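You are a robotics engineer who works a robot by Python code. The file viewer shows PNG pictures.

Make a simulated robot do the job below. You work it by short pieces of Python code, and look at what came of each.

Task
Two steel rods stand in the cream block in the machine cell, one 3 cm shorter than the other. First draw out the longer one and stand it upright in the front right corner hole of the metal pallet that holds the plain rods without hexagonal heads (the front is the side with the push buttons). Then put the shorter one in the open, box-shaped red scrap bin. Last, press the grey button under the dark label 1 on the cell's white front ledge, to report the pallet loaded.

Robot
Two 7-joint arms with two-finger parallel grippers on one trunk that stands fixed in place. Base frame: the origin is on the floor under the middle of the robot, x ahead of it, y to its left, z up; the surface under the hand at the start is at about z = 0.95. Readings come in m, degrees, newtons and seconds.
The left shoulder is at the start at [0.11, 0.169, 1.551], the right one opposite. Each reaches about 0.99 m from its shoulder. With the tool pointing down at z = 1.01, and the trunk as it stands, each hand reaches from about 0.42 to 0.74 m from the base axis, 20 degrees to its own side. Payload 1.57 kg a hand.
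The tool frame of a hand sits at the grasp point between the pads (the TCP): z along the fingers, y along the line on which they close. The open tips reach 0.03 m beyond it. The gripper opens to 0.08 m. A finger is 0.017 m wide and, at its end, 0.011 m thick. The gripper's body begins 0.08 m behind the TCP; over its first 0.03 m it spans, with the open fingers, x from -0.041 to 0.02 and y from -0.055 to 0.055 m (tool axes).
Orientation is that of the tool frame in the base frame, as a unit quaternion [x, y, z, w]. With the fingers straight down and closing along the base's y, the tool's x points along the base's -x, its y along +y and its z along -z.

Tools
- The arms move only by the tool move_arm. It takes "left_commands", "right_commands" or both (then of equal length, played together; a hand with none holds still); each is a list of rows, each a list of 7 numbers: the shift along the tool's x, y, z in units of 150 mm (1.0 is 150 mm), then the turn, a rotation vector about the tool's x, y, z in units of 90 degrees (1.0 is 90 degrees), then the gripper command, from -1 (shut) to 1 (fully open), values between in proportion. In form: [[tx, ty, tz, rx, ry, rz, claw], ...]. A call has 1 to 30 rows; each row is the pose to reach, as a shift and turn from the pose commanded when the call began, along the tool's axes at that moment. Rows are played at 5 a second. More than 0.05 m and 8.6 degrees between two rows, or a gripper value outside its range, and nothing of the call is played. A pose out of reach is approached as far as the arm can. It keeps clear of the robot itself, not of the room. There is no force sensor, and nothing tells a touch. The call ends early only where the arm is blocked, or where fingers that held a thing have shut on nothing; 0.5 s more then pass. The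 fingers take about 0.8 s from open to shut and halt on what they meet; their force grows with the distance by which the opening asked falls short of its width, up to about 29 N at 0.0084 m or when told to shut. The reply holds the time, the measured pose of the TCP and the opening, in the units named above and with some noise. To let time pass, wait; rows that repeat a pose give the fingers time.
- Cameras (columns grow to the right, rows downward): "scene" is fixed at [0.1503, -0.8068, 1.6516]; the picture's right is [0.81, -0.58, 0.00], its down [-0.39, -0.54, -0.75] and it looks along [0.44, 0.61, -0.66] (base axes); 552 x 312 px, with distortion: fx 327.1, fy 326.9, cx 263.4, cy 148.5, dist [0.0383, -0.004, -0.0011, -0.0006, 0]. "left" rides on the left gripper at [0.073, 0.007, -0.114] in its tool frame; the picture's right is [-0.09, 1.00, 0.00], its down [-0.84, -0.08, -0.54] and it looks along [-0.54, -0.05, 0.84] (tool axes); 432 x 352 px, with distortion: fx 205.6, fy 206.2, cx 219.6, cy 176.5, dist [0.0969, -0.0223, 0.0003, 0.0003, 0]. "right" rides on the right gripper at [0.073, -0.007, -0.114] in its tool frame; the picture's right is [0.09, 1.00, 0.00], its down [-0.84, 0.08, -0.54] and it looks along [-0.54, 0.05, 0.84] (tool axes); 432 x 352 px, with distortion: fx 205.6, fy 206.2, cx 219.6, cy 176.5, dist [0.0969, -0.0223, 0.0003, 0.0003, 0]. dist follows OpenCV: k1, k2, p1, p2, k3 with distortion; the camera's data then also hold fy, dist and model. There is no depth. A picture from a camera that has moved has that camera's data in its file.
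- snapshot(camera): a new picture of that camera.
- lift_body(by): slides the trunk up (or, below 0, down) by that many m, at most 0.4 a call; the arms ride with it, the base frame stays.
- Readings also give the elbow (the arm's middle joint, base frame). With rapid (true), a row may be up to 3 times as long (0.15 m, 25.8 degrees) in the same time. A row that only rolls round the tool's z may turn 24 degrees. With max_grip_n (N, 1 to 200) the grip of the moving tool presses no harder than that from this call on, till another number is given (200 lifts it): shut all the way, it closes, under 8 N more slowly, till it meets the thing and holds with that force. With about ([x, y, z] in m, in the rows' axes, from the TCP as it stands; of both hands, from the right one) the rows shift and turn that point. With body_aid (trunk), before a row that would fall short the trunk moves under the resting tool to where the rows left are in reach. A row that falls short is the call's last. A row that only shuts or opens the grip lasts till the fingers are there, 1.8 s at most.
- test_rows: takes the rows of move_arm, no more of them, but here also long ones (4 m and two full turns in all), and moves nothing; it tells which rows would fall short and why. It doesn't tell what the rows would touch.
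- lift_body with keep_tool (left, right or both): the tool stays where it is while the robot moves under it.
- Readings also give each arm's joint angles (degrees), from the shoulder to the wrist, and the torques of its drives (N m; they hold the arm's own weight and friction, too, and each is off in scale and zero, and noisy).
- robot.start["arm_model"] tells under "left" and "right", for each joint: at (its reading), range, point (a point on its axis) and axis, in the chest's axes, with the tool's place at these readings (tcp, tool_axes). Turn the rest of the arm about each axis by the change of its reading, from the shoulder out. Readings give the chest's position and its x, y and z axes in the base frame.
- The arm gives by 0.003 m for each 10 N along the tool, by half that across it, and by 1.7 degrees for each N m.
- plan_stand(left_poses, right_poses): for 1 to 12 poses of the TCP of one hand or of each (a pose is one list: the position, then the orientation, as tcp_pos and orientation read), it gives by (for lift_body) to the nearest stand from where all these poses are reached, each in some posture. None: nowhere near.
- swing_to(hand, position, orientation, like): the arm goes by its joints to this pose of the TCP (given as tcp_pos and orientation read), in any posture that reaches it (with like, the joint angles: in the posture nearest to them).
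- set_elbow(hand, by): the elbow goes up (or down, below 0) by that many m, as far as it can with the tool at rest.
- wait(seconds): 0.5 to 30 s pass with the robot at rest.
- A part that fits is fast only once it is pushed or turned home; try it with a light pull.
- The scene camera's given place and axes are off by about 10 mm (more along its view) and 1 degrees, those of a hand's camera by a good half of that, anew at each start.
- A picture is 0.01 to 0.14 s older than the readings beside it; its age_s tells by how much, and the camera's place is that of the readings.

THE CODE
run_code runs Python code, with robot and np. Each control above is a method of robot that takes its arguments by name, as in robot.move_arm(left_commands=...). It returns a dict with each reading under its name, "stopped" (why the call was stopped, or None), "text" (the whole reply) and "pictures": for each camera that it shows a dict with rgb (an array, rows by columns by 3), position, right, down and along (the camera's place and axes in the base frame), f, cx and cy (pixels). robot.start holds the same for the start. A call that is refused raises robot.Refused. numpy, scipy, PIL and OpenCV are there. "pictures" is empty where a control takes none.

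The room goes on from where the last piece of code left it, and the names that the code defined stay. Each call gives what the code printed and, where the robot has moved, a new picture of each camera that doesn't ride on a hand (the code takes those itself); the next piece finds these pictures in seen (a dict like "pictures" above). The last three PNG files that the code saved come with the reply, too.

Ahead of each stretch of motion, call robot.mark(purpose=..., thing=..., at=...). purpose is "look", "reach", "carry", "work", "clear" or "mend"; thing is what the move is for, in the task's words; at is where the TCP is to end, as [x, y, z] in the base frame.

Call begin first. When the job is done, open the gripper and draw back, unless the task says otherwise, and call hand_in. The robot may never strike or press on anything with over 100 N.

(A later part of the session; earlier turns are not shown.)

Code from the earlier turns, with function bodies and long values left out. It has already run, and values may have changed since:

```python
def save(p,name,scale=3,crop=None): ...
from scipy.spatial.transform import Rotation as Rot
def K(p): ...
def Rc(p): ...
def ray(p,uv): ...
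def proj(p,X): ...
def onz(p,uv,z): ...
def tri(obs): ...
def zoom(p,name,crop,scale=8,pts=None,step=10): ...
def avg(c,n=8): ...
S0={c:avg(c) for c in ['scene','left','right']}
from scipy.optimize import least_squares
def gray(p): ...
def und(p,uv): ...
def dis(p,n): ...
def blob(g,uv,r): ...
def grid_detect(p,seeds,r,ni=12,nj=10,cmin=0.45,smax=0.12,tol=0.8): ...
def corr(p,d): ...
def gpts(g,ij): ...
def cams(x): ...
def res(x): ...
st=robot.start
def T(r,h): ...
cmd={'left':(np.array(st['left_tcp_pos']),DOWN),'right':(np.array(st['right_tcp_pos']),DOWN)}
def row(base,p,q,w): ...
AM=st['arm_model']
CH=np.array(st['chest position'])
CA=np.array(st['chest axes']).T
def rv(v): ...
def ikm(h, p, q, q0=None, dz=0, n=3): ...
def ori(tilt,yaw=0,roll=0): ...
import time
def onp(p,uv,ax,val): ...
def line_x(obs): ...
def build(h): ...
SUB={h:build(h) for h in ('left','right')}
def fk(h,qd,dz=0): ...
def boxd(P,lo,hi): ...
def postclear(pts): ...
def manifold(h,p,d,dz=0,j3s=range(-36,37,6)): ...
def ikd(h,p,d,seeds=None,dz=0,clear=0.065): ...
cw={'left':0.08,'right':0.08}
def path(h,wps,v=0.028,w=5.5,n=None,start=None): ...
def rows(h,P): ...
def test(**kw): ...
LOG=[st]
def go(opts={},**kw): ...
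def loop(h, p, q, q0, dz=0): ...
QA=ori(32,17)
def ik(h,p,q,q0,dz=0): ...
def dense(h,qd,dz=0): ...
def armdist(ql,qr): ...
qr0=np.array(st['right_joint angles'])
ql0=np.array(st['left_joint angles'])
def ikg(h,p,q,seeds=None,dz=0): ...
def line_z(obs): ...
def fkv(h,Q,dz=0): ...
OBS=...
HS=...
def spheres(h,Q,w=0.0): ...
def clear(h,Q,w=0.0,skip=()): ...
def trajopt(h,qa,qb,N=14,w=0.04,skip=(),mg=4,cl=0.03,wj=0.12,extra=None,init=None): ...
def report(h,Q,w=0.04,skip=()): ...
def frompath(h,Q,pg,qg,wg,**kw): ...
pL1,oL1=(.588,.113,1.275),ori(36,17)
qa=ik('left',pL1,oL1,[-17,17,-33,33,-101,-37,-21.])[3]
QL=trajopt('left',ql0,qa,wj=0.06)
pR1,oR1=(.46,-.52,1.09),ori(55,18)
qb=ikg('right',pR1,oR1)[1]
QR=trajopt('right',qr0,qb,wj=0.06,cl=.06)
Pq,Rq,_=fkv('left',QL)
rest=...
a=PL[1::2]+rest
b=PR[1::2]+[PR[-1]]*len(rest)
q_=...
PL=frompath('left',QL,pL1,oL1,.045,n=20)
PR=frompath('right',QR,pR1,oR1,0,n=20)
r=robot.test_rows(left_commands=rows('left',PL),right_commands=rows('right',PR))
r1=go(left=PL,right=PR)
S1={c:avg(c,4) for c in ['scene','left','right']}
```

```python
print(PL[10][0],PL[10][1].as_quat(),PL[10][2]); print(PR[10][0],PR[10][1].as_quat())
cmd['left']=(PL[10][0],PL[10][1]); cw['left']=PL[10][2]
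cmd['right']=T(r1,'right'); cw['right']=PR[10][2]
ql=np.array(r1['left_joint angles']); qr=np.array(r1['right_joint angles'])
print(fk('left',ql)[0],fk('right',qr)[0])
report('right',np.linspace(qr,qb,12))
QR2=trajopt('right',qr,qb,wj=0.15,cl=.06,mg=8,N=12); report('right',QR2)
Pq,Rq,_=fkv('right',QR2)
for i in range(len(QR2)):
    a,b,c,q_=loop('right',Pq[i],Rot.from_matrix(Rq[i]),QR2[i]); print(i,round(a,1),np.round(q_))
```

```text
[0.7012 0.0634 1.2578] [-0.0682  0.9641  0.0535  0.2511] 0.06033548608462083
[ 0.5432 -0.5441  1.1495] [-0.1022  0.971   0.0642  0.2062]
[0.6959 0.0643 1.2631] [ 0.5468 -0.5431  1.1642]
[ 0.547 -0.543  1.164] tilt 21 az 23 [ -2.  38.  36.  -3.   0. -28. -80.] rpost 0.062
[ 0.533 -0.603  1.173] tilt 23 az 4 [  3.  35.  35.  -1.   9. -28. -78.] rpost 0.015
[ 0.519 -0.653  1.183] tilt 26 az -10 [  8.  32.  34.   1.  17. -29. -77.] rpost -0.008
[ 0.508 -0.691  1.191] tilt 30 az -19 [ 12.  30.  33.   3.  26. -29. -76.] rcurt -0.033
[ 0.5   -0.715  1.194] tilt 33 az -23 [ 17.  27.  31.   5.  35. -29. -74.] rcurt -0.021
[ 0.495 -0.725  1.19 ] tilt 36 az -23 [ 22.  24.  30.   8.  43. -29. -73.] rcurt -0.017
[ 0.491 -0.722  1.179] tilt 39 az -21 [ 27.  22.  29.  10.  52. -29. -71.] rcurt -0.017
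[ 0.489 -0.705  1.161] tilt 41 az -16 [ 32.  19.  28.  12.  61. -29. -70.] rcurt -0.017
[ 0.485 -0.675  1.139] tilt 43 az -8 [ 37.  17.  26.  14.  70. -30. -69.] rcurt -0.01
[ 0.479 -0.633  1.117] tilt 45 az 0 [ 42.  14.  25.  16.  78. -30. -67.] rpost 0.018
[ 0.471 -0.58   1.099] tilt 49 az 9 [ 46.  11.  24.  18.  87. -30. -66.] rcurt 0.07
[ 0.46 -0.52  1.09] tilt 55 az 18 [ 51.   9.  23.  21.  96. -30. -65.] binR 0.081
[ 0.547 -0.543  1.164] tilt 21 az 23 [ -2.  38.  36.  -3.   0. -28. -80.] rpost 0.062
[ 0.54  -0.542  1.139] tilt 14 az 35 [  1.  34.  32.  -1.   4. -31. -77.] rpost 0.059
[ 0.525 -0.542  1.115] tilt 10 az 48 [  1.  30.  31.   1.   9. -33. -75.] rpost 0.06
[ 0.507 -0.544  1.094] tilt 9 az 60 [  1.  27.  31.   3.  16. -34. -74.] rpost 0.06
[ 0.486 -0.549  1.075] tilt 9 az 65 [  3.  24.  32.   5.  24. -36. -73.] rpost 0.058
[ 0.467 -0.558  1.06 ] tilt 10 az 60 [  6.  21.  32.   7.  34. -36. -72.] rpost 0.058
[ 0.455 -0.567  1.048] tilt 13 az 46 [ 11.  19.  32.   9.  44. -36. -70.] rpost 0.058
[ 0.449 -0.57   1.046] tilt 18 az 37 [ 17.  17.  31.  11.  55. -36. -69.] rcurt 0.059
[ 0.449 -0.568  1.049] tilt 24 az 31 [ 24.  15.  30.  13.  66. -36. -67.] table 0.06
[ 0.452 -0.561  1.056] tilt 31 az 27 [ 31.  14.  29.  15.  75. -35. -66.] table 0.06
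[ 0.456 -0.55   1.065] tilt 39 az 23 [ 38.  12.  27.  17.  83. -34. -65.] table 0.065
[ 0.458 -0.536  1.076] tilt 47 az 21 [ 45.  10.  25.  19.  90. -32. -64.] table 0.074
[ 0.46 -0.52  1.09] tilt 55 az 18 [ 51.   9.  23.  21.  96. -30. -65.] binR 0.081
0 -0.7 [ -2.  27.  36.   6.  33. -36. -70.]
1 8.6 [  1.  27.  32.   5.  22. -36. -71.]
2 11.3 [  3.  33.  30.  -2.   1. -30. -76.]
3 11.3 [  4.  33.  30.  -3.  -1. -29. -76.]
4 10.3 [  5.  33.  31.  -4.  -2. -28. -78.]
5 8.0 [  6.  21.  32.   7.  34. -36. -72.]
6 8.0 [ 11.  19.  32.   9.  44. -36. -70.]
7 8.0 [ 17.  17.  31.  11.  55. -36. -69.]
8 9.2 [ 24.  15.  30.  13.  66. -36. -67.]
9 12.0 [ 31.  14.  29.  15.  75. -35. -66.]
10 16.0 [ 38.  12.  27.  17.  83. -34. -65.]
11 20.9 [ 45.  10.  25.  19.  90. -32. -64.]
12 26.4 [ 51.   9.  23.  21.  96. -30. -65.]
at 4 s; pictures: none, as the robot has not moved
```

```python
from scipy.optimize import lsq_linear
def sim(h,P,q0,wt=None,sub=3,bias=0):
    m=AM[h]; lo,hi=np.array(m['range']).T; mult=np.linalg.norm(m['axis'],axis=1)
    if wt is None: wt=np.ones(7)
    q=np.clip(np.array(q0,float),lo-.5,hi+.5); lo=lo-.6; hi=hi+.6; out=[];errs=[]
    off=np.array([-.004,0,.004])
    for p,o,_ in P:
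        for k in range(sub):
            Pq,Rq,_=fkv(h,np.vstack([q,q+np.eye(7)*1e-3]))
            E=np.c_[(Pq-p-off)*200,np.degrees(Rot.from_matrix(Rq@o.as_matrix().T).as_rotvec())]
            J=(E[1:]-E[0]).T/1e-3
            q=q+lsq_linear(np.vstack([J,np.diag(wt)*.08]),np.r_[-E[0],.08*wt*bias*((lo+hi)/2-q)],bounds=(lo-q-1e-9,hi-q+1e-9)).x
        out.append(q.copy()); errs.append(np.linalg.norm(fkv(h,q)[0][0]-p-off))
    return np.array(out),np.array(errs)
mult=np.array([1,3,2,4,1,3,1.])
for wt in (np.ones(7),np.sqrt(mult),mult):
    for h,P,q0 in (('left',PL,ql0),('right',PR,qr0)):
        Q,e=sim(h,P[:11],q0,wt); print(h,np.round(Q[-1],1),e[-1])
print(ql,qr)
cands={'opt':frompath('right',QR2,pR1,oR1,0,n=16),
 'b':path('right',[((.47,-.54,1.07),ori(20,5),.02),((.44,-.54,1.04),ori(35,5),0),((.44,-.53,1.04),ori(55,18),0)],n=16),
 'c':path('right',[((.47,-.55,1.08),ori(22,-10),.02),((.44,-.55,1.05),ori(38,-5),0),((.44,-.53,1.05),ori(55,15),0)],n=16),
 'd':path('right',[((.47,-.54,1.07),ori(10,10),.02),((.43,-.54,1.02),ori(20,10),0),((.44,-.53,1.02),ori(48,18),0)],n=16)}
for k,P in cands.items():
    for wt in (np.ones(7),np.sqrt(mult),mult):
        Q,e=sim('right',P,qr,wt); print(k,np.round(Q[-1]),e.max().round(4),np.abs(np.diff(Q,axis=0)).max().round(1))
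    test(right=P)
```

```text
left [ 20.5  20.2 -36.6  17.3 -61.1 -37.4  10.6] 6.498447258474393e-06
right [  0.8  37.6  36.6  -4.4   2.9 -27.4 -84.7] 0.003048885632323363
left [ 20.5  20.2 -36.6  17.3 -61.1 -37.4  10.6] 1.767904509552729e-05
right [  0.8  37.6  36.6  -4.4   2.9 -27.4 -84.7] 0.0030488497013880307
left [ 20.5  20.2 -36.6  17.3 -61.  -37.4  10.7] 0.00012269870714795531
right [ -1.1  34.4  36.6  -1.6  11.9 -30.1 -83.7] 0.004475729715053355
[ 20.2  20.  -36.8  17.6 -62.1 -37.4   9.9] [ -2.2  37.5  36.4  -3.3   0.  -28.2 -79.8]
opt [  35.   38.   37.  -17.   27.  -22. -139.] 0.0155 6.8
opt [  35.   38.   37.  -17.   27.  -22. -139.] 0.0155 6.9
opt [  35.   38.   37.  -17.   27.  -22. -139.] 0.0155 6.9
right hand would fall short: row 11, 12, 13, 14, 15, 16 (row 11: joint 2, 3 at its end (1 is at the shoulder); short by 0.005 m and 2.0 degrees; another posture of the arm reaches the last pose; with body_aid the robot looks for a place from which the rows are in reach)
b [  36.   35.   36.  -17.   33.  -22. -145.] 0.0354 10.7
b [  36.   36.   36.  -17.   33.  -21. -145.] 0.0354 10.7
b [  37.   36.   35.  -17.   33.  -21. -145.] 0.0354 10.7
right hand would fall short: row 1, 2, 3, 4, 5, 6, 7, 8, 9, 10, 11, 12, 13, 14, 15, 16 (row 1: joint 2, 3 at its end (1 is at the shoulder); short by 0.009 m and 1.0 degrees; another posture of the arm reaches the last pose; with body_aid the robot looks for a place from which the rows are in reach)
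c [  37.   36.   37.  -18.   31.  -21. -144.] 0.0494 16.8
c [  37.   36.   37.  -18.   31.  -21. -144.] 0.0494 16.8
c [  37.   36.   37.  -18.   31.  -21. -144.] 0.0493 16.7
right hand would fall short: row 1, 2, 3, 4, 5, 6, 7, 8, 9, 10, 11, 12, 13, 14, 15, 16 (row 1: joint 2, 3 at its end (1 is at the shoulder); short by 0.007 m and 2.0 degrees; another posture of the arm reaches the last pose; with body_aid the robot looks for a place from which the rows are in reach)
d [  33.   36.   37.  -17.   29.  -19. -141.] 0.023 9.2
d [  33.   36.   36.  -17.   29.  -19. -141.] 0.023 9.2
d [  34.   36.   36.  -17.   29.  -19. -142.] 0.023 9.2
right hand would fall short: row 2, 3, 4, 5, 6, 7, 8, 9, 10, 11, 12, 13, 14, 15, 16 (row 2: joint 2, 3 at its end (1 is at the shoulder); short by 0.017 m and 3.0 degrees; another posture of the arm reaches the last pose; with body_aid the robot looks for a place from which the rows are in reach)
at 4 s; pictures: scene
```

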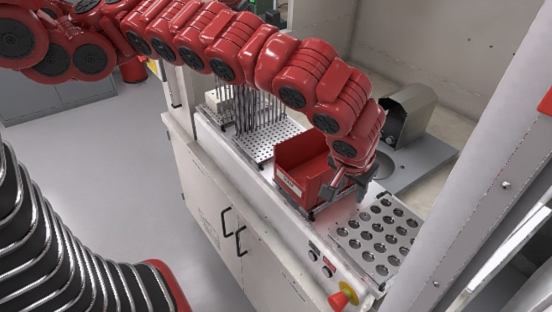

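```python
P0,R0,_=fk('right',qr); q_=qr.copy()
Pd=path('right',[((.51,-.545,1.115),ori(33,23),.018),(pR1,oR1,0)],n=12)
for j2 in np.arange(37,20,-2.):
    def f(x):
        P,Rr,_=fk('right',np.r_[x[0],j2,x[1:]]); return np.r_[(P-P0)*3,Rot.from_matrix(Rr@R0.T).as_rotvec()]
    x_=least_squares(f,np.delete(q_,1)).x; q_=np.r_[x_[0],j2,x_[1:]]
    Q,e=sim('right',Pd,q_)
    print(np.round(q_,1),fk('right',q_)[2][9],'->',np.round(Q[-1]),e.max().round(4),min(v.min() for v in clear('right',Q,.03).values()).round(3))
```

```text
[ -2.7  37.   36.5  -2.8   1.4 -28.6 -79.8] [ 0.3769 -0.4111  1.4502] -> [  35.   38.   37.  -17.   27.  -22. -139.] 0.0167 0.052
[ -4.1  35.   36.8  -1.    7.1 -30.3 -79.5] [ 0.3791 -0.4065  1.4374] -> [  35.   38.   37.  -17.   27.  -22. -139.] 0.0167 0.052
[ -4.8  33.   36.9   0.6  12.9 -31.8 -78.3] [ 0.3791 -0.4039  1.4246] -> [  35.   38.   37.  -17.   27.  -22. -139.] 0.0167 0.052
[ -4.9  31.   36.9   2.1  18.8 -33.2 -76.6] [ 0.3773 -0.4033  1.4118] -> [  35.   38.   37.  -17.   27.  -22. -139.] 0.0167 0.052
[ -4.3  29.   36.8   3.7  25.  -34.5 -74.1] [ 0.3735 -0.4047  1.3989] -> [ 35.   7.  35.  17. 116. -28. -71.] 0.0022 0.06
[ -2.9  27.   36.5   5.3  31.5 -35.6 -70.9] [ 0.3678 -0.4083  1.386 ] -> [ 35.   7.  35.  17. 116. -28. -71.] 0.0009 0.061
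[ -0.3  25.   35.8   7.1  38.3 -36.7 -66.7] [ 0.3598 -0.4146  1.3728] -> [ 35.   7.  35.  17. 116. -28. -71.] 0.0004 0.061
[  4.5  23.   34.1   9.4  45.4 -37.8 -61. ] [ 0.3489 -0.4251  1.3582] -> [ 35.   7.  35.  17. 116. -28. -71.] 0.0001 0.061
[ 16.4  21.   28.3  13.5  51.2 -39.2 -51.7] [ 0.3332 -0.4461  1.3374] -> [ 47.   8.  27.  20. 103. -29. -66.] 0.0 0.061
at 4 s; pictures: none, as the robot has not moved
```

```python
robot.mark(purpose='reach',thing='the longer steel rod (right arm makes room)',at=list(pL1))
r2=robot.set_elbow(hand='right',by=-0.09); LOG.append(r2); print(r2['text'])
```

```text
clock: 4.4
left_tcp_pos: [0.7006, 0.0636, 1.2591]
left_orientation: [-0.069, 0.964, 0.054, 0.251]
left_grip_width: 0.0599
left_joint angles: [20.2, 20.0, -36.7, 17.5, -62.1, -37.4, 9.9]
left_joint torques: [-0.31, 11.8, -4.03, 2.1, -0.27, 0.45, 0.0]
left_elbow: [0.4168, 0.0465, 1.3724]
right_tcp_pos: [0.5509, -0.5438, 1.1597]
right_orientation: [-0.092, 0.978, 0.057, 0.176]
right_grip_width: 0.036
right_joint angles: [-2.3, 37.5, 36.4, -3.3, 0.0, -28.2, -79.8]
right_joint torques: [0.36, 8.26, -3.46, 2.91, 0.8, 0.02, -0.17]
right_elbow: [0.3777, -0.412, 1.4519]
right hand out of reach, approached as far as the arm can: row 1
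trunk travel left (down, up): [-0.865, 0.025]
chest position: [0.0042, -0.0017, 1.4656]
chest axes: [[1.0, 0.0, -0.003], [0.0, 1.0, 0.0011], [0.003, -0.0011, 1.0]]
at 4 s; pictures: scene
```

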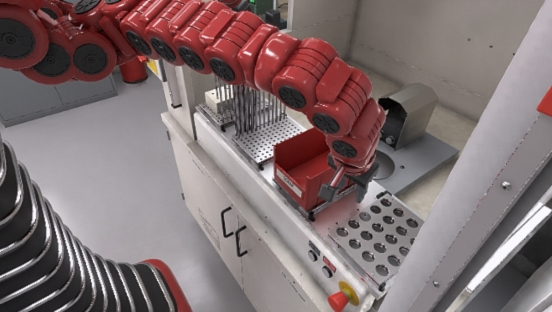

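```python
def ori2(tx,ty,yaw):  # tilt vector (deg, toward +x / +y) and yaw
    return Rot.from_rotvec(np.radians([ty,-tx,0]))*ori(0,yaw)
rng=np.random.default_rng(0); res_=[]
t=time.time()
def mk(v): return path('right',[(v[:3],ori2(v[3],v[4],14),.02),(pR1,oR1,0)],n=16)
def score(v):
    P=mk(v); Q,e=sim('right',P,qr,sub=2)
    c=min(c_.min() for c_ in clear('right',Q,.03).values())
    pts=np.array([cmd['right'][0]]+[p[0] for p in P]); oo=[cmd['right'][1]]+[p[1] for p in P]
    ln=np.linalg.norm(np.diff(pts,axis=0),axis=1).sum()+.12*sum((a.inv()*b).magnitude() for a,b in zip(oo[:-1],oo[1:]))
    return ln+50*max(0,e.max()-.0008)+10*max(0,.045-c)+(Q[-1,1]>20)*1.0+0.01*max(0,np.abs(np.diff(Q,axis=0)).max()-14),ln,e.max(),c,Q
while time.time()-t<40:
    if len(res_)<120 or rng.random()<.2: v=np.r_[rng.uniform([.42,-.58,1.05],[.58,-.46,1.2]),rng.uniform([-20,-30],[35,45])]
    else: v=sorted(res_,key=lambda a:a[0])[rng.integers(3)][1]+rng.normal(size=5)*[.01,.01,.01,4,4]
    res_.append((score(v)[0],v))
res_.sort(key=lambda a:a[0]); print(len(res_))
for s_,v in res_[:6]: print(round(s_,3),v,score(v)[1:4])
v=res_[0][1]; report('right',score(v)[4]); test(right=mk(v))
```

```text
1593
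0.52 [  0.5438  -0.546    1.1388 -17.3659 -19.7374] (np.float64(0.3810132399834649), np.float64(0.0010497454715530942), np.float64(0.06452095209734628))
0.521 [  0.5434  -0.5411   1.1367 -18.4533 -21.4983] (np.float64(0.38614276716346646), np.float64(0.0007652393161272282), np.float64(0.06509645312669052))
0.526 [  0.5353  -0.5467   1.1335 -20.1612 -22.514 ] (np.float64(0.3923443327559363), np.float64(0.000798200477419091), np.float64(0.06491901630616867))
0.528 [  0.5406  -0.5592   1.1498 -18.2286 -24.6845] (np.float64(0.3979922925308514), np.float64(0.0007469966022094214), np.float64(0.06460915280144497))
0.529 [  0.5409  -0.5514   1.1494 -16.6    -19.2034] (np.float64(0.37781902607188395), np.float64(0.0012800386251995794), np.float64(0.0639901128649298))
0.529 [  0.5523  -0.5397   1.1458 -16.7091 -20.1284] (np.float64(0.3804360100383102), np.float64(0.0010248411727195664), np.float64(0.06492751000323435))
[ 0.547 -0.544  1.163] tilt 18 az 21 [ -3.  37.  36.  -3.  -1. -29. -78.] rpost 0.065
[ 0.547 -0.545  1.161] tilt 11 az 13 [ -6.  35.  34.  -1.  -3. -30. -74.] rpost 0.073
[ 0.546 -0.545  1.159] tilt 5 az -34 [ -7.  33.  32.   1.  -5. -31. -69.] rpost 0.082
[ 0.545 -0.545  1.156] tilt 8 az -112 [ -7.  30.  29.   3.  -8. -33. -65.] binR 0.085
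[ 0.544 -0.546  1.153] tilt 17 az -127 [ -4.  28.  25.   5. -12. -35. -61.] binR 0.086
[ 0.541 -0.546  1.146] tilt 25 az -131 [ -0.  27.  20.   6. -20. -36. -58.] binR 0.084
[ 0.525 -0.542  1.13 ] tilt 21 az -122 [-10.  23.  29.   9.  -2. -36. -61.] binR 0.075
[ 0.514 -0.54   1.122] tilt 14 az -102 [-13.  18.  37.  11.  24. -37. -58.] binR 0.075
[ 0.503 -0.536  1.117] tilt 11 az -63 [  3.  14.  37.  18.  51. -38. -46.] binR 0.078
[ 0.494 -0.533  1.112] tilt 14 az -26 [ 14.  12.  37.  20.  66. -36. -42.] binR 0.081
[ 0.486 -0.53   1.108] tilt 21 az -5 [ 22.  11.  37.  21.  78. -34. -42.] binR 0.081
[ 0.478 -0.527  1.104] tilt 28 az 5 [ 29.  10.  35.  22.  86. -32. -45.] binR 0.08
[ 0.471 -0.525  1.101] tilt 37 az 11 [ 36.   9.  33.  22.  92. -30. -50.] binR 0.081
[ 0.464 -0.523  1.098] tilt 45 az 15 [ 42.   9.  31.  21.  97. -29. -56.] binR 0.082
[ 0.459 -0.521  1.095] tilt 52 az 17 [ 46.   8.  28.  20. 100. -29. -62.] binR 0.083
[ 0.456 -0.52   1.094] tilt 55 az 18 [ 47.   8.  27.  20. 102. -29. -66.] binR 0.084
every row is in reach
at 4 s; pictures: scene
```

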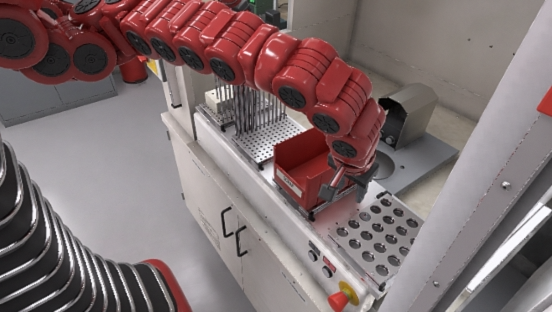

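```python
for pm,om in [((.505,-.54,1.10),ori2(4,3,14)),((.505,-.545,1.09),ori2(8,5,14)),((.52,-.545,1.10),ori2(8,5,14))]:
    Pm=path('right',[(pm,om,.02)],n=8); Q,e=sim('right',Pm,qr); print(pm,np.round(Q[-1]),e.max()); test(right=Pm)
    q_=Q[-1]; P0,R0,_=fk('right',q_)
    Pd=path('right',[((.45,-.52,1.06),oR1,0)],n=12,start=Pm[-1])
    for j2 in np.arange(np.floor(q_[1]),16,-2.):
        def f(x):
            P,Rr,_=fk('right',np.r_[x[0],j2,x[1:]]); return np.r_[(P-P0)*3,Rot.from_matrix(Rr@R0.T).as_rotvec()]
        s_=least_squares(f,np.delete(q_,1)); x_=s_.x; q_=np.r_[x_[0],j2,x_[1:]]
        if s_.cost>1e-8: break
        Q,e=sim('right',Pd,q_)
        print('  ',np.round(q_,1),fk('right',q_)[2][9],'->',np.round(Q[-1]),e.max().round(4),min(v.min() for v in clear('right',Q,.03).values()).round(3))
PL2=path('left',[((.655,.086,1.269),ori(33,16),.052),(pL1,oL1,.045)],n=8)
Q,e=sim('left',PL2,ql); report('left',Q); print(e); test(left=PL2)
```

```text
(0.505, -0.54, 1.1) [ -8.  33.  36.  -2.  -4. -29. -78.] 1.9617786787783193e-07
every row is in reach
   [ -7.6  33.   36.2  -1.9  -3.7 -28.7 -78.2] [ 0.398  -0.3867  1.4105] -> [  36.   37.   37.  -18.   28.  -21. -142.] 0.0257 0.056
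   [ -8.7  31.   36.4  -0.3   2.  -30.3 -78.1] [ 0.3971 -0.3832  1.3976] -> [  36.   37.   37.  -18.   28.  -21. -142.] 0.0257 0.056
   [ -9.1  29.   36.5   1.3   7.8 -31.8 -77.3] [ 0.3945 -0.3817  1.3849] -> [  36.   37.   37.  -18.   28.  -21. -142.] 0.0257 0.056
   [ -9.   27.   36.5   2.9  13.7 -33.3 -75.7] [ 0.39   -0.3823  1.3723] -> [ 42.   7.  29.  18. 107. -28. -73.] 0.0082 0.071
   [ -8.   25.   36.4   4.6  19.8 -34.7 -73.4] [ 0.3836 -0.3852  1.3599] -> [ 42.   7.  29.  18. 107. -28. -73.] 0.002 0.073
   [ -6.   23.   35.9   6.5  26.2 -36.2 -70.1] [ 0.3751 -0.3907  1.3474] -> [ 42.   7.  29.  18. 107. -28. -73.] 0.0007 0.073
   [ -1.9  21.   34.6   9.   32.9 -37.7 -65.4] [ 0.3638 -0.4004  1.3339] -> [ 42.   7.  29.  18. 107. -28. -73.] 0.0002 0.073
   [  9.2  19.   29.8  13.3  38.7 -39.9 -57.2] [ 0.347  -0.4202  1.3143] -> [ 42.   7.  29.  18. 107. -28. -73.] 0.0 0.073
(0.505, -0.545, 1.09) [ -4.  34.  36.  -3.  -2. -27. -82.] 2.455475048569207e-07
every row is in reach
   [ -4.9  33.   36.4  -2.7   0.7 -27.8 -81.6] [ 0.3867 -0.4003  1.4059] -> [  36.   37.   37.  -18.   28.  -21. -142.] 0.0219 0.055
   [ -6.2  31.   36.7  -1.    6.4 -29.5 -81.3] [ 0.3861 -0.396   1.3931] -> [  36.   37.   37.  -18.   28.  -21. -142.] 0.0219 0.055
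   [ -7.   29.   36.9   0.6  12.2 -31.  -80.3] [ 0.3837 -0.3938  1.3805] -> [  36.   37.   37.  -18.   28.  -21. -142.] 0.0219 0.055
   [ -7.1  27.   36.9   2.1  18.1 -32.4 -78.6] [ 0.3794 -0.3935  1.3681] -> [  36.   37.   37.  -18.   28.  -21. -142.] 0.0219 0.055
   [ -6.5  25.   36.8   3.8  24.2 -33.7 -76.2] [ 0.3732 -0.3953  1.3558] -> [ 41.   7.  30.  18. 108. -28. -73.] 0.0027 0.068
   [ -4.9  23.   36.5   5.5  30.5 -35.  -72.9] [ 0.3649 -0.3996  1.3435] -> [ 41.   7.  30.  18. 108. -28. -73.] 0.0009 0.07
   [ -1.7  21.   35.5   7.7  37.1 -36.3 -68.4] [ 0.354  -0.4073  1.3306] -> [ 41.   7.  30.  18. 108. -28. -73.] 0.0002 0.07
   [  6.1  19.   32.6  11.2  43.4 -37.9 -61.4] [ 0.3384 -0.422   1.3141] -> [ 41.   7.  30.  18. 108. -28. -73.] 0.0 0.07
(0.52, -0.545, 1.1) [ -2.  34.  34.  -3.  -1. -28. -79.] 3.3588922955706e-07
every row is in reach
   [ -2.9  33.   34.3  -2.4   1.  -28.4 -79.3] [ 0.395  -0.4016  1.4105] -> [  36.   37.   37.  -18.   28.  -21. -142.] 0.0218 0.056
   [ -4.2  31.   34.6  -0.5   6.6 -30.1 -79. ] [ 0.3943 -0.3976  1.397 ] -> [  36.   37.   37.  -18.   28.  -21. -142.] 0.0218 0.056
   [ -4.6  29.   34.7   1.2  12.2 -31.7 -77.8] [ 0.3915 -0.3959  1.3836] -> [  36.   37.   37.  -18.   28.  -21. -142.] 0.0218 0.056
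   [ -4.4  27.   34.7   3.   18.  -33.2 -75.9] [ 0.3868 -0.3965  1.3703] -> [  36.   37.   37.  -18.   28.  -21. -142.] 0.0218 0.056
   [ -3.2  25.   34.3   4.9  24.1 -34.6 -73.1] [ 0.3801 -0.3995  1.357 ] -> [ 40.   7.  30.  18. 109. -28. -73.] 0.0022 0.069
   [ -0.5  23.   33.5   7.   30.3 -36.1 -69.3] [ 0.3709 -0.4057  1.3433] -> [ 40.   7.  30.  18. 109. -28. -73.] 0.0006 0.07
   [  5.1  21.   31.4   9.9  36.4 -37.6 -63.6] [ 0.3584 -0.417   1.3277] -> [ 40.   7.  30.  18. 109. -28. -73.] 0.0001 0.07
   [ 29.3  19.   16.9  16.8  33.3 -41.3 -52.6] [ 0.3414 -0.4449  1.294 ] -> [ 54.   8.  21.  20.  93. -30. -69.] 0.0 0.07
[0.692 0.066 1.264] tilt 30 az 16 [ 18.  20. -37.  18. -65. -37.   9.] B 0.044
[0.68  0.072 1.267] tilt 31 az 16 [ 14.  19. -37.  20. -71. -37.   6.] B 0.046
[0.664 0.08  1.271] tilt 32 az 16 [  9.  18. -37.  23. -77. -37.   2.] B 0.05
[0.646 0.088 1.274] tilt 33 az 16 [  4.  17. -37.  25. -84. -37.  -3.] A 0.052
[0.627 0.096 1.276] tilt 34 az 16 [ -2.  17. -37.  27. -90. -36.  -8.] A 0.039
[0.607 0.104 1.278] tilt 35 az 17 [ -7.  17. -37.  29. -95. -35. -13.] A 0.03
[0.592 0.11  1.279] tilt 36 az 17 [-11.  17. -37.  31. -99. -35. -17.] A 0.029
[0.584 0.113 1.279] tilt 36 az 17 [ -13.   17.  -37.   32. -101.  -34.  -19.] A 0.03
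[0. 0. 0. 0. 0. 0. 0. 0.]
every row is in reach
at 4 s; pictures: scene
```

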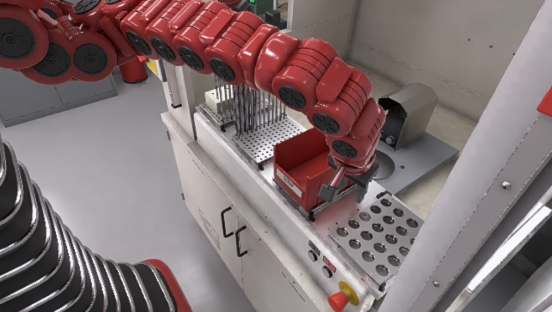

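```python
Pm=path('right',[((.525,-.545,1.095),ori2(6,2,14),.02)],n=8)
Qm,e=sim('right',Pm,qr); print(np.round(Qm[-1]),e.max(),min(armdist(a,b) for a,b in zip(Q,Qm)),min(v.min() for v in clear('right',Qm,.03).values()))
r=robot.test_rows(left_commands=rows('left',PL2),right_commands=rows('right',Pm)); assert 'every row' in r['text'],r['text']
robot.mark(purpose='reach',thing='the longer steel rod in the cream block',at=list(pL1))
r3=go(left=PL2,right=Pm)
if 'out of reach' not in r3['text']:
    r3=robot.set_elbow(hand='right',by=-0.075); LOG.append(r3); print(r3['text'])
S2={c:avg(c,4) for c in ['scene','left','right']}
for c in S2: save(S2[c],c+'.png',3); print(S2[c]['position'])
```

```text
[ -5.  33.  34.  -3.  -2. -27. -77.] 2.7873186079859593e-07 0.1394041382227039 0.06147429176707335
left err mm [ 1.9 -0.8  0.8] deg [ 0.1508  0.1051 -0.0186]
right err mm [0.1 0.3 2.6] deg [-0.3442  0.0811 -0.094 ]
None
clock: 7.4
left_tcp_pos: [0.5899, 0.1122, 1.2758]
left_orientation: [-0.14, 0.941, 0.047, 0.305]
left_grip_width: 0.0441
left_joint angles: [-15.5, 17.2, -30.5, 32.2, -95.2, -36.8, -20.8]
left_joint torques: [0.14, 11.43, -0.98, -0.09, 0.54, 0.45, 0.01]
left_elbow: [0.3288, -0.0358, 1.3639]
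right_tcp_pos: [0.5251, -0.5447, 1.0976]
right_orientation: [-0.121, 0.991, 0.008, 0.053]
right_grip_width: 0.0201
right_joint angles: [-7.0, 32.1, 35.0, -1.3, 0.3, -28.6, -76.8]
right_joint torques: [-0.15, 8.52, -0.57, 3.06, 0.34, 0.02, -0.17]
right_elbow: [0.4053, -0.3826, 1.4006]
left joints allow a turn about the tool's z of: [150.0, -190.0]
right joints allow a turn about the tool's z of: [240.0, -110.0]
trunk travel left (down, up): [-0.865, 0.025]
chest position: [0.0037, -0.0012, 1.4589]
chest axes: [[1.0, 0.0, -0.0028], [0.0, 1.0, 0.0012], [0.0028, -0.0012, 1.0]]
clock: 9.1
left_tcp_pos: [0.5898, 0.1123, 1.2758]
left_orientation: [-0.14, 0.941, 0.047, 0.305]
left_grip_width: 0.0441
left_joint angles: [-15.5, 17.2, -30.6, 32.2, -95.1, -36.8, -20.8]
left_joint torques: [-0.42, 11.69, -0.96, -0.47, 0.44, 0.49, 0.03]
left_elbow: [0.3318, -0.0346, 1.3657]
right_tcp_pos: [0.525, -0.5451, 1.0979]
right_orientation: [-0.12, 0.991, 0.01, 0.053]
right_grip_width: 0.0201
right_joint angles: [0.7, 21.2, 32.4, 9.5, 32.3, -37.1, -63.2]
right_joint torques: [0.11, 9.72, 4.4, 2.83, 0.32, 0.03, -0.2]
right_elbow: [0.3705, -0.4021, 1.3252]
trunk travel left (down, up): [-0.859, 0.031]
chest position: [0.0035, -0.0013, 1.4594]
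chest axes: [[1.0, 0.0001, -0.0026], [-0.0001, 1.0, 0.0013], [0.0026, -0.0013, 1.0]]
[ 0.1503 -0.8068  1.6516]
[0.4658 0.083  1.3268]
[ 0.4444 -0.5719  1.2052]
at 9 s; pictures: scene, scene.png, left.png, right.png
```

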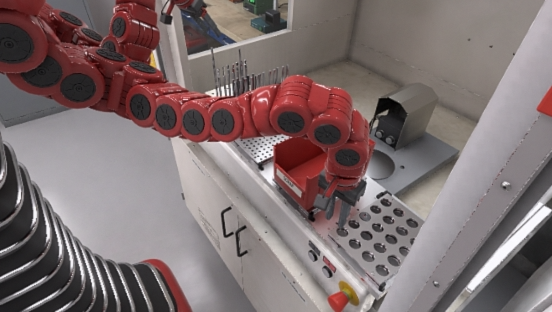

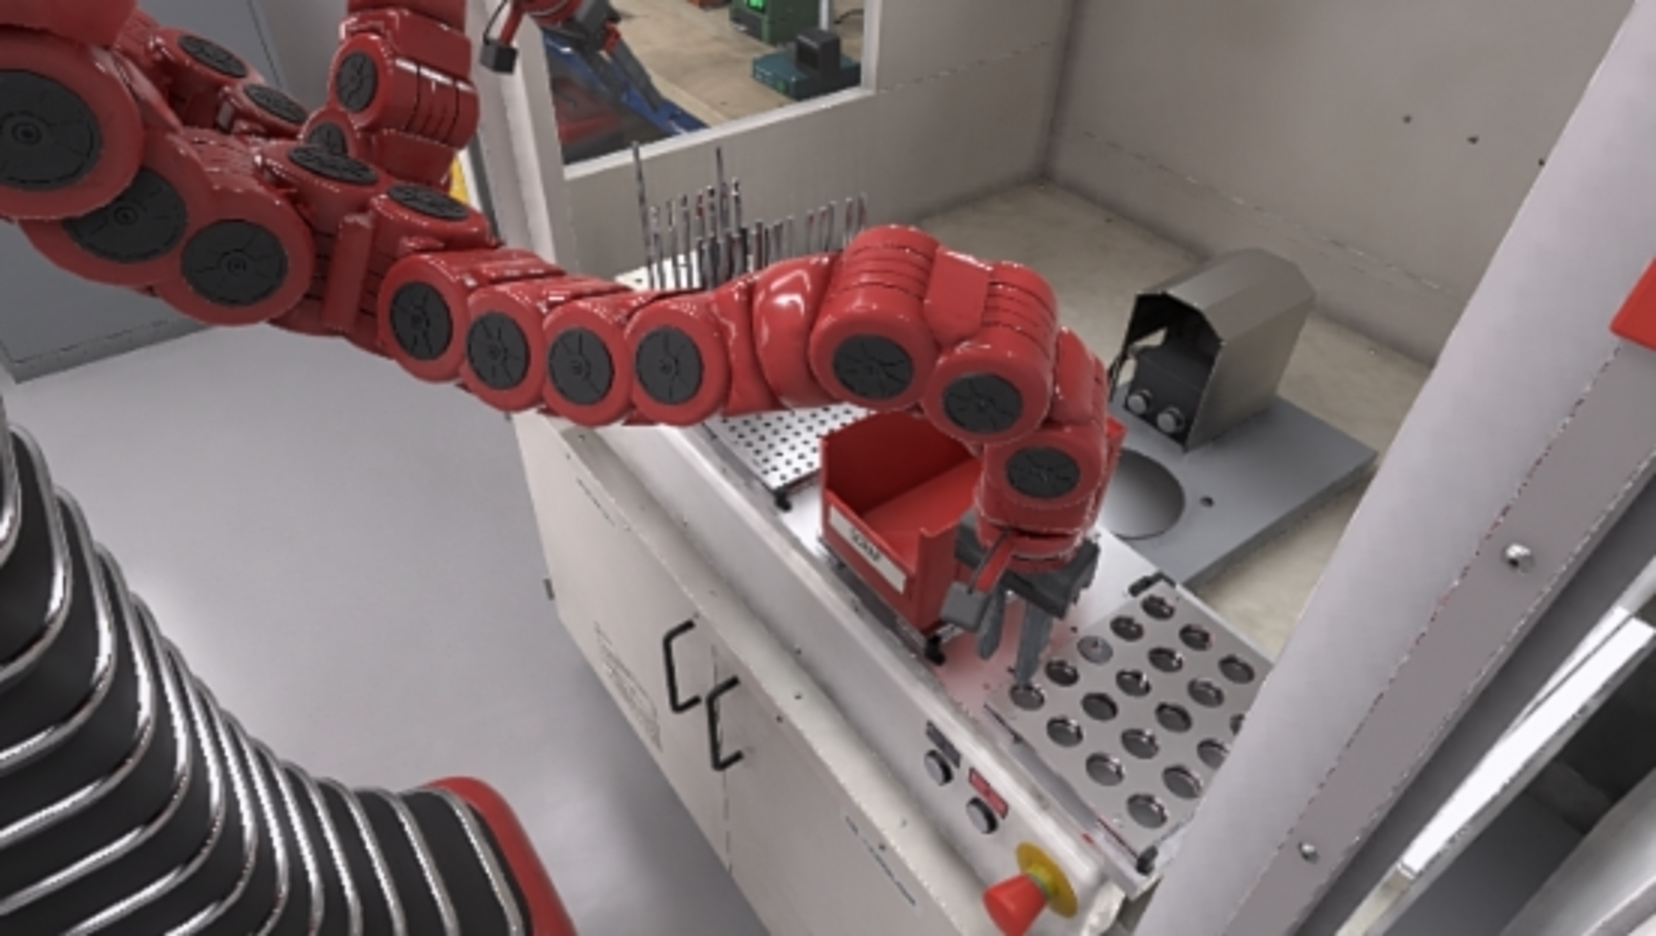

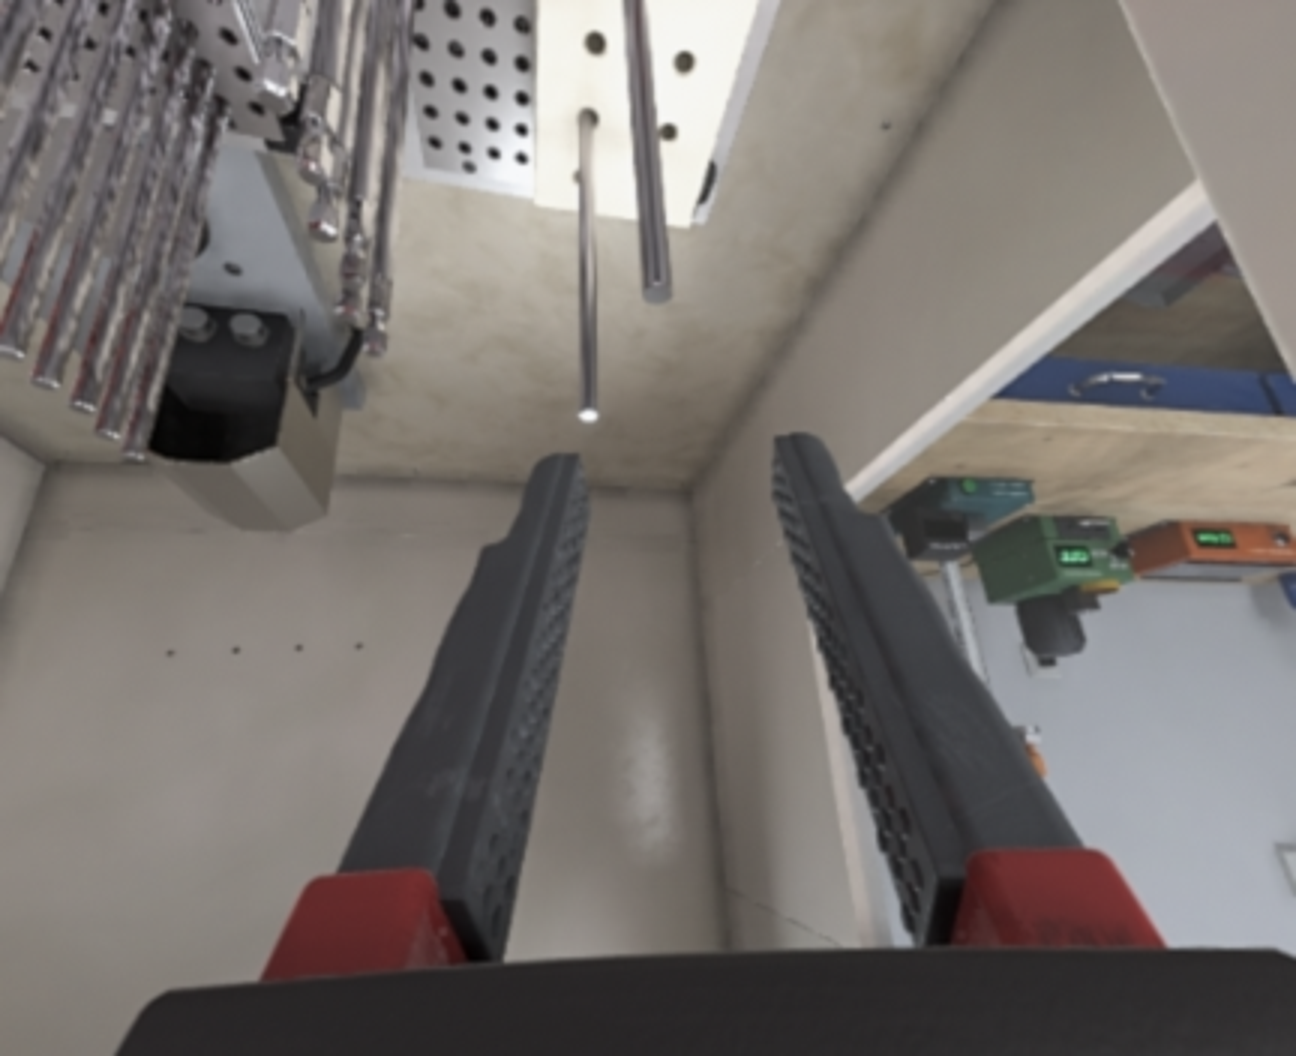

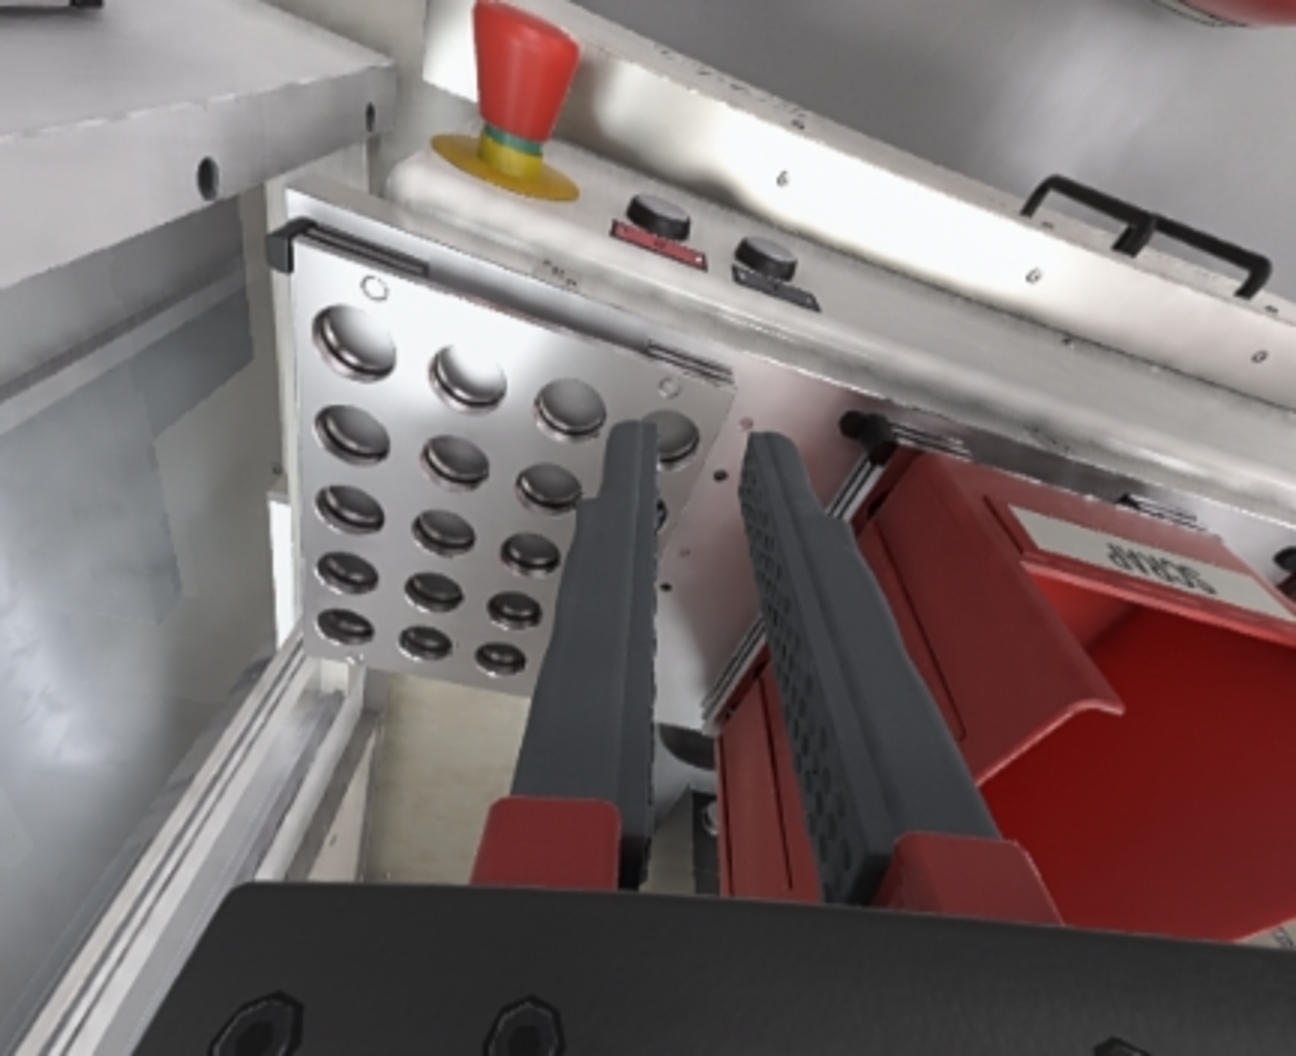

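```python
for Sx,rr in ((S0,st),(S1,r1),(S2,r3)):
    for h in ('left','right'):
        p,q=T(rr,h); print(h,q.inv().apply(Sx[h]['position']-p),np.degrees((q.inv()*Rot.from_matrix(Rc(Sx[h]))).as_rotvec()))
zoom(S2['left'],'a.png',(130,0,305,165),7)
zoom(S1['left'],'b.png',(140,0,345,170),6)
zoom(S2['right'],'c.png',(195,45,295,120),10)
```

```text
left [ 0.0701  0.006  -0.1146] [-24.7933 -27.1585  92.4262]
right [ 0.0736 -0.0086 -0.1163] [-26.7859 -24.2492  82.222 ]
left [ 0.0742  0.0065 -0.1137] [-24.7942 -27.229   92.4121]
right [ 0.0721 -0.0075 -0.1166] [-26.5088 -24.1652  82.1861]
left [ 0.073   0.0083 -0.1159] [-24.8793 -27.316   92.4516]
right [ 0.0726 -0.006  -0.1158] [-26.5199 -24.2281  82.1533]
at 9 s; pictures: a.png, b.png, c.png
```

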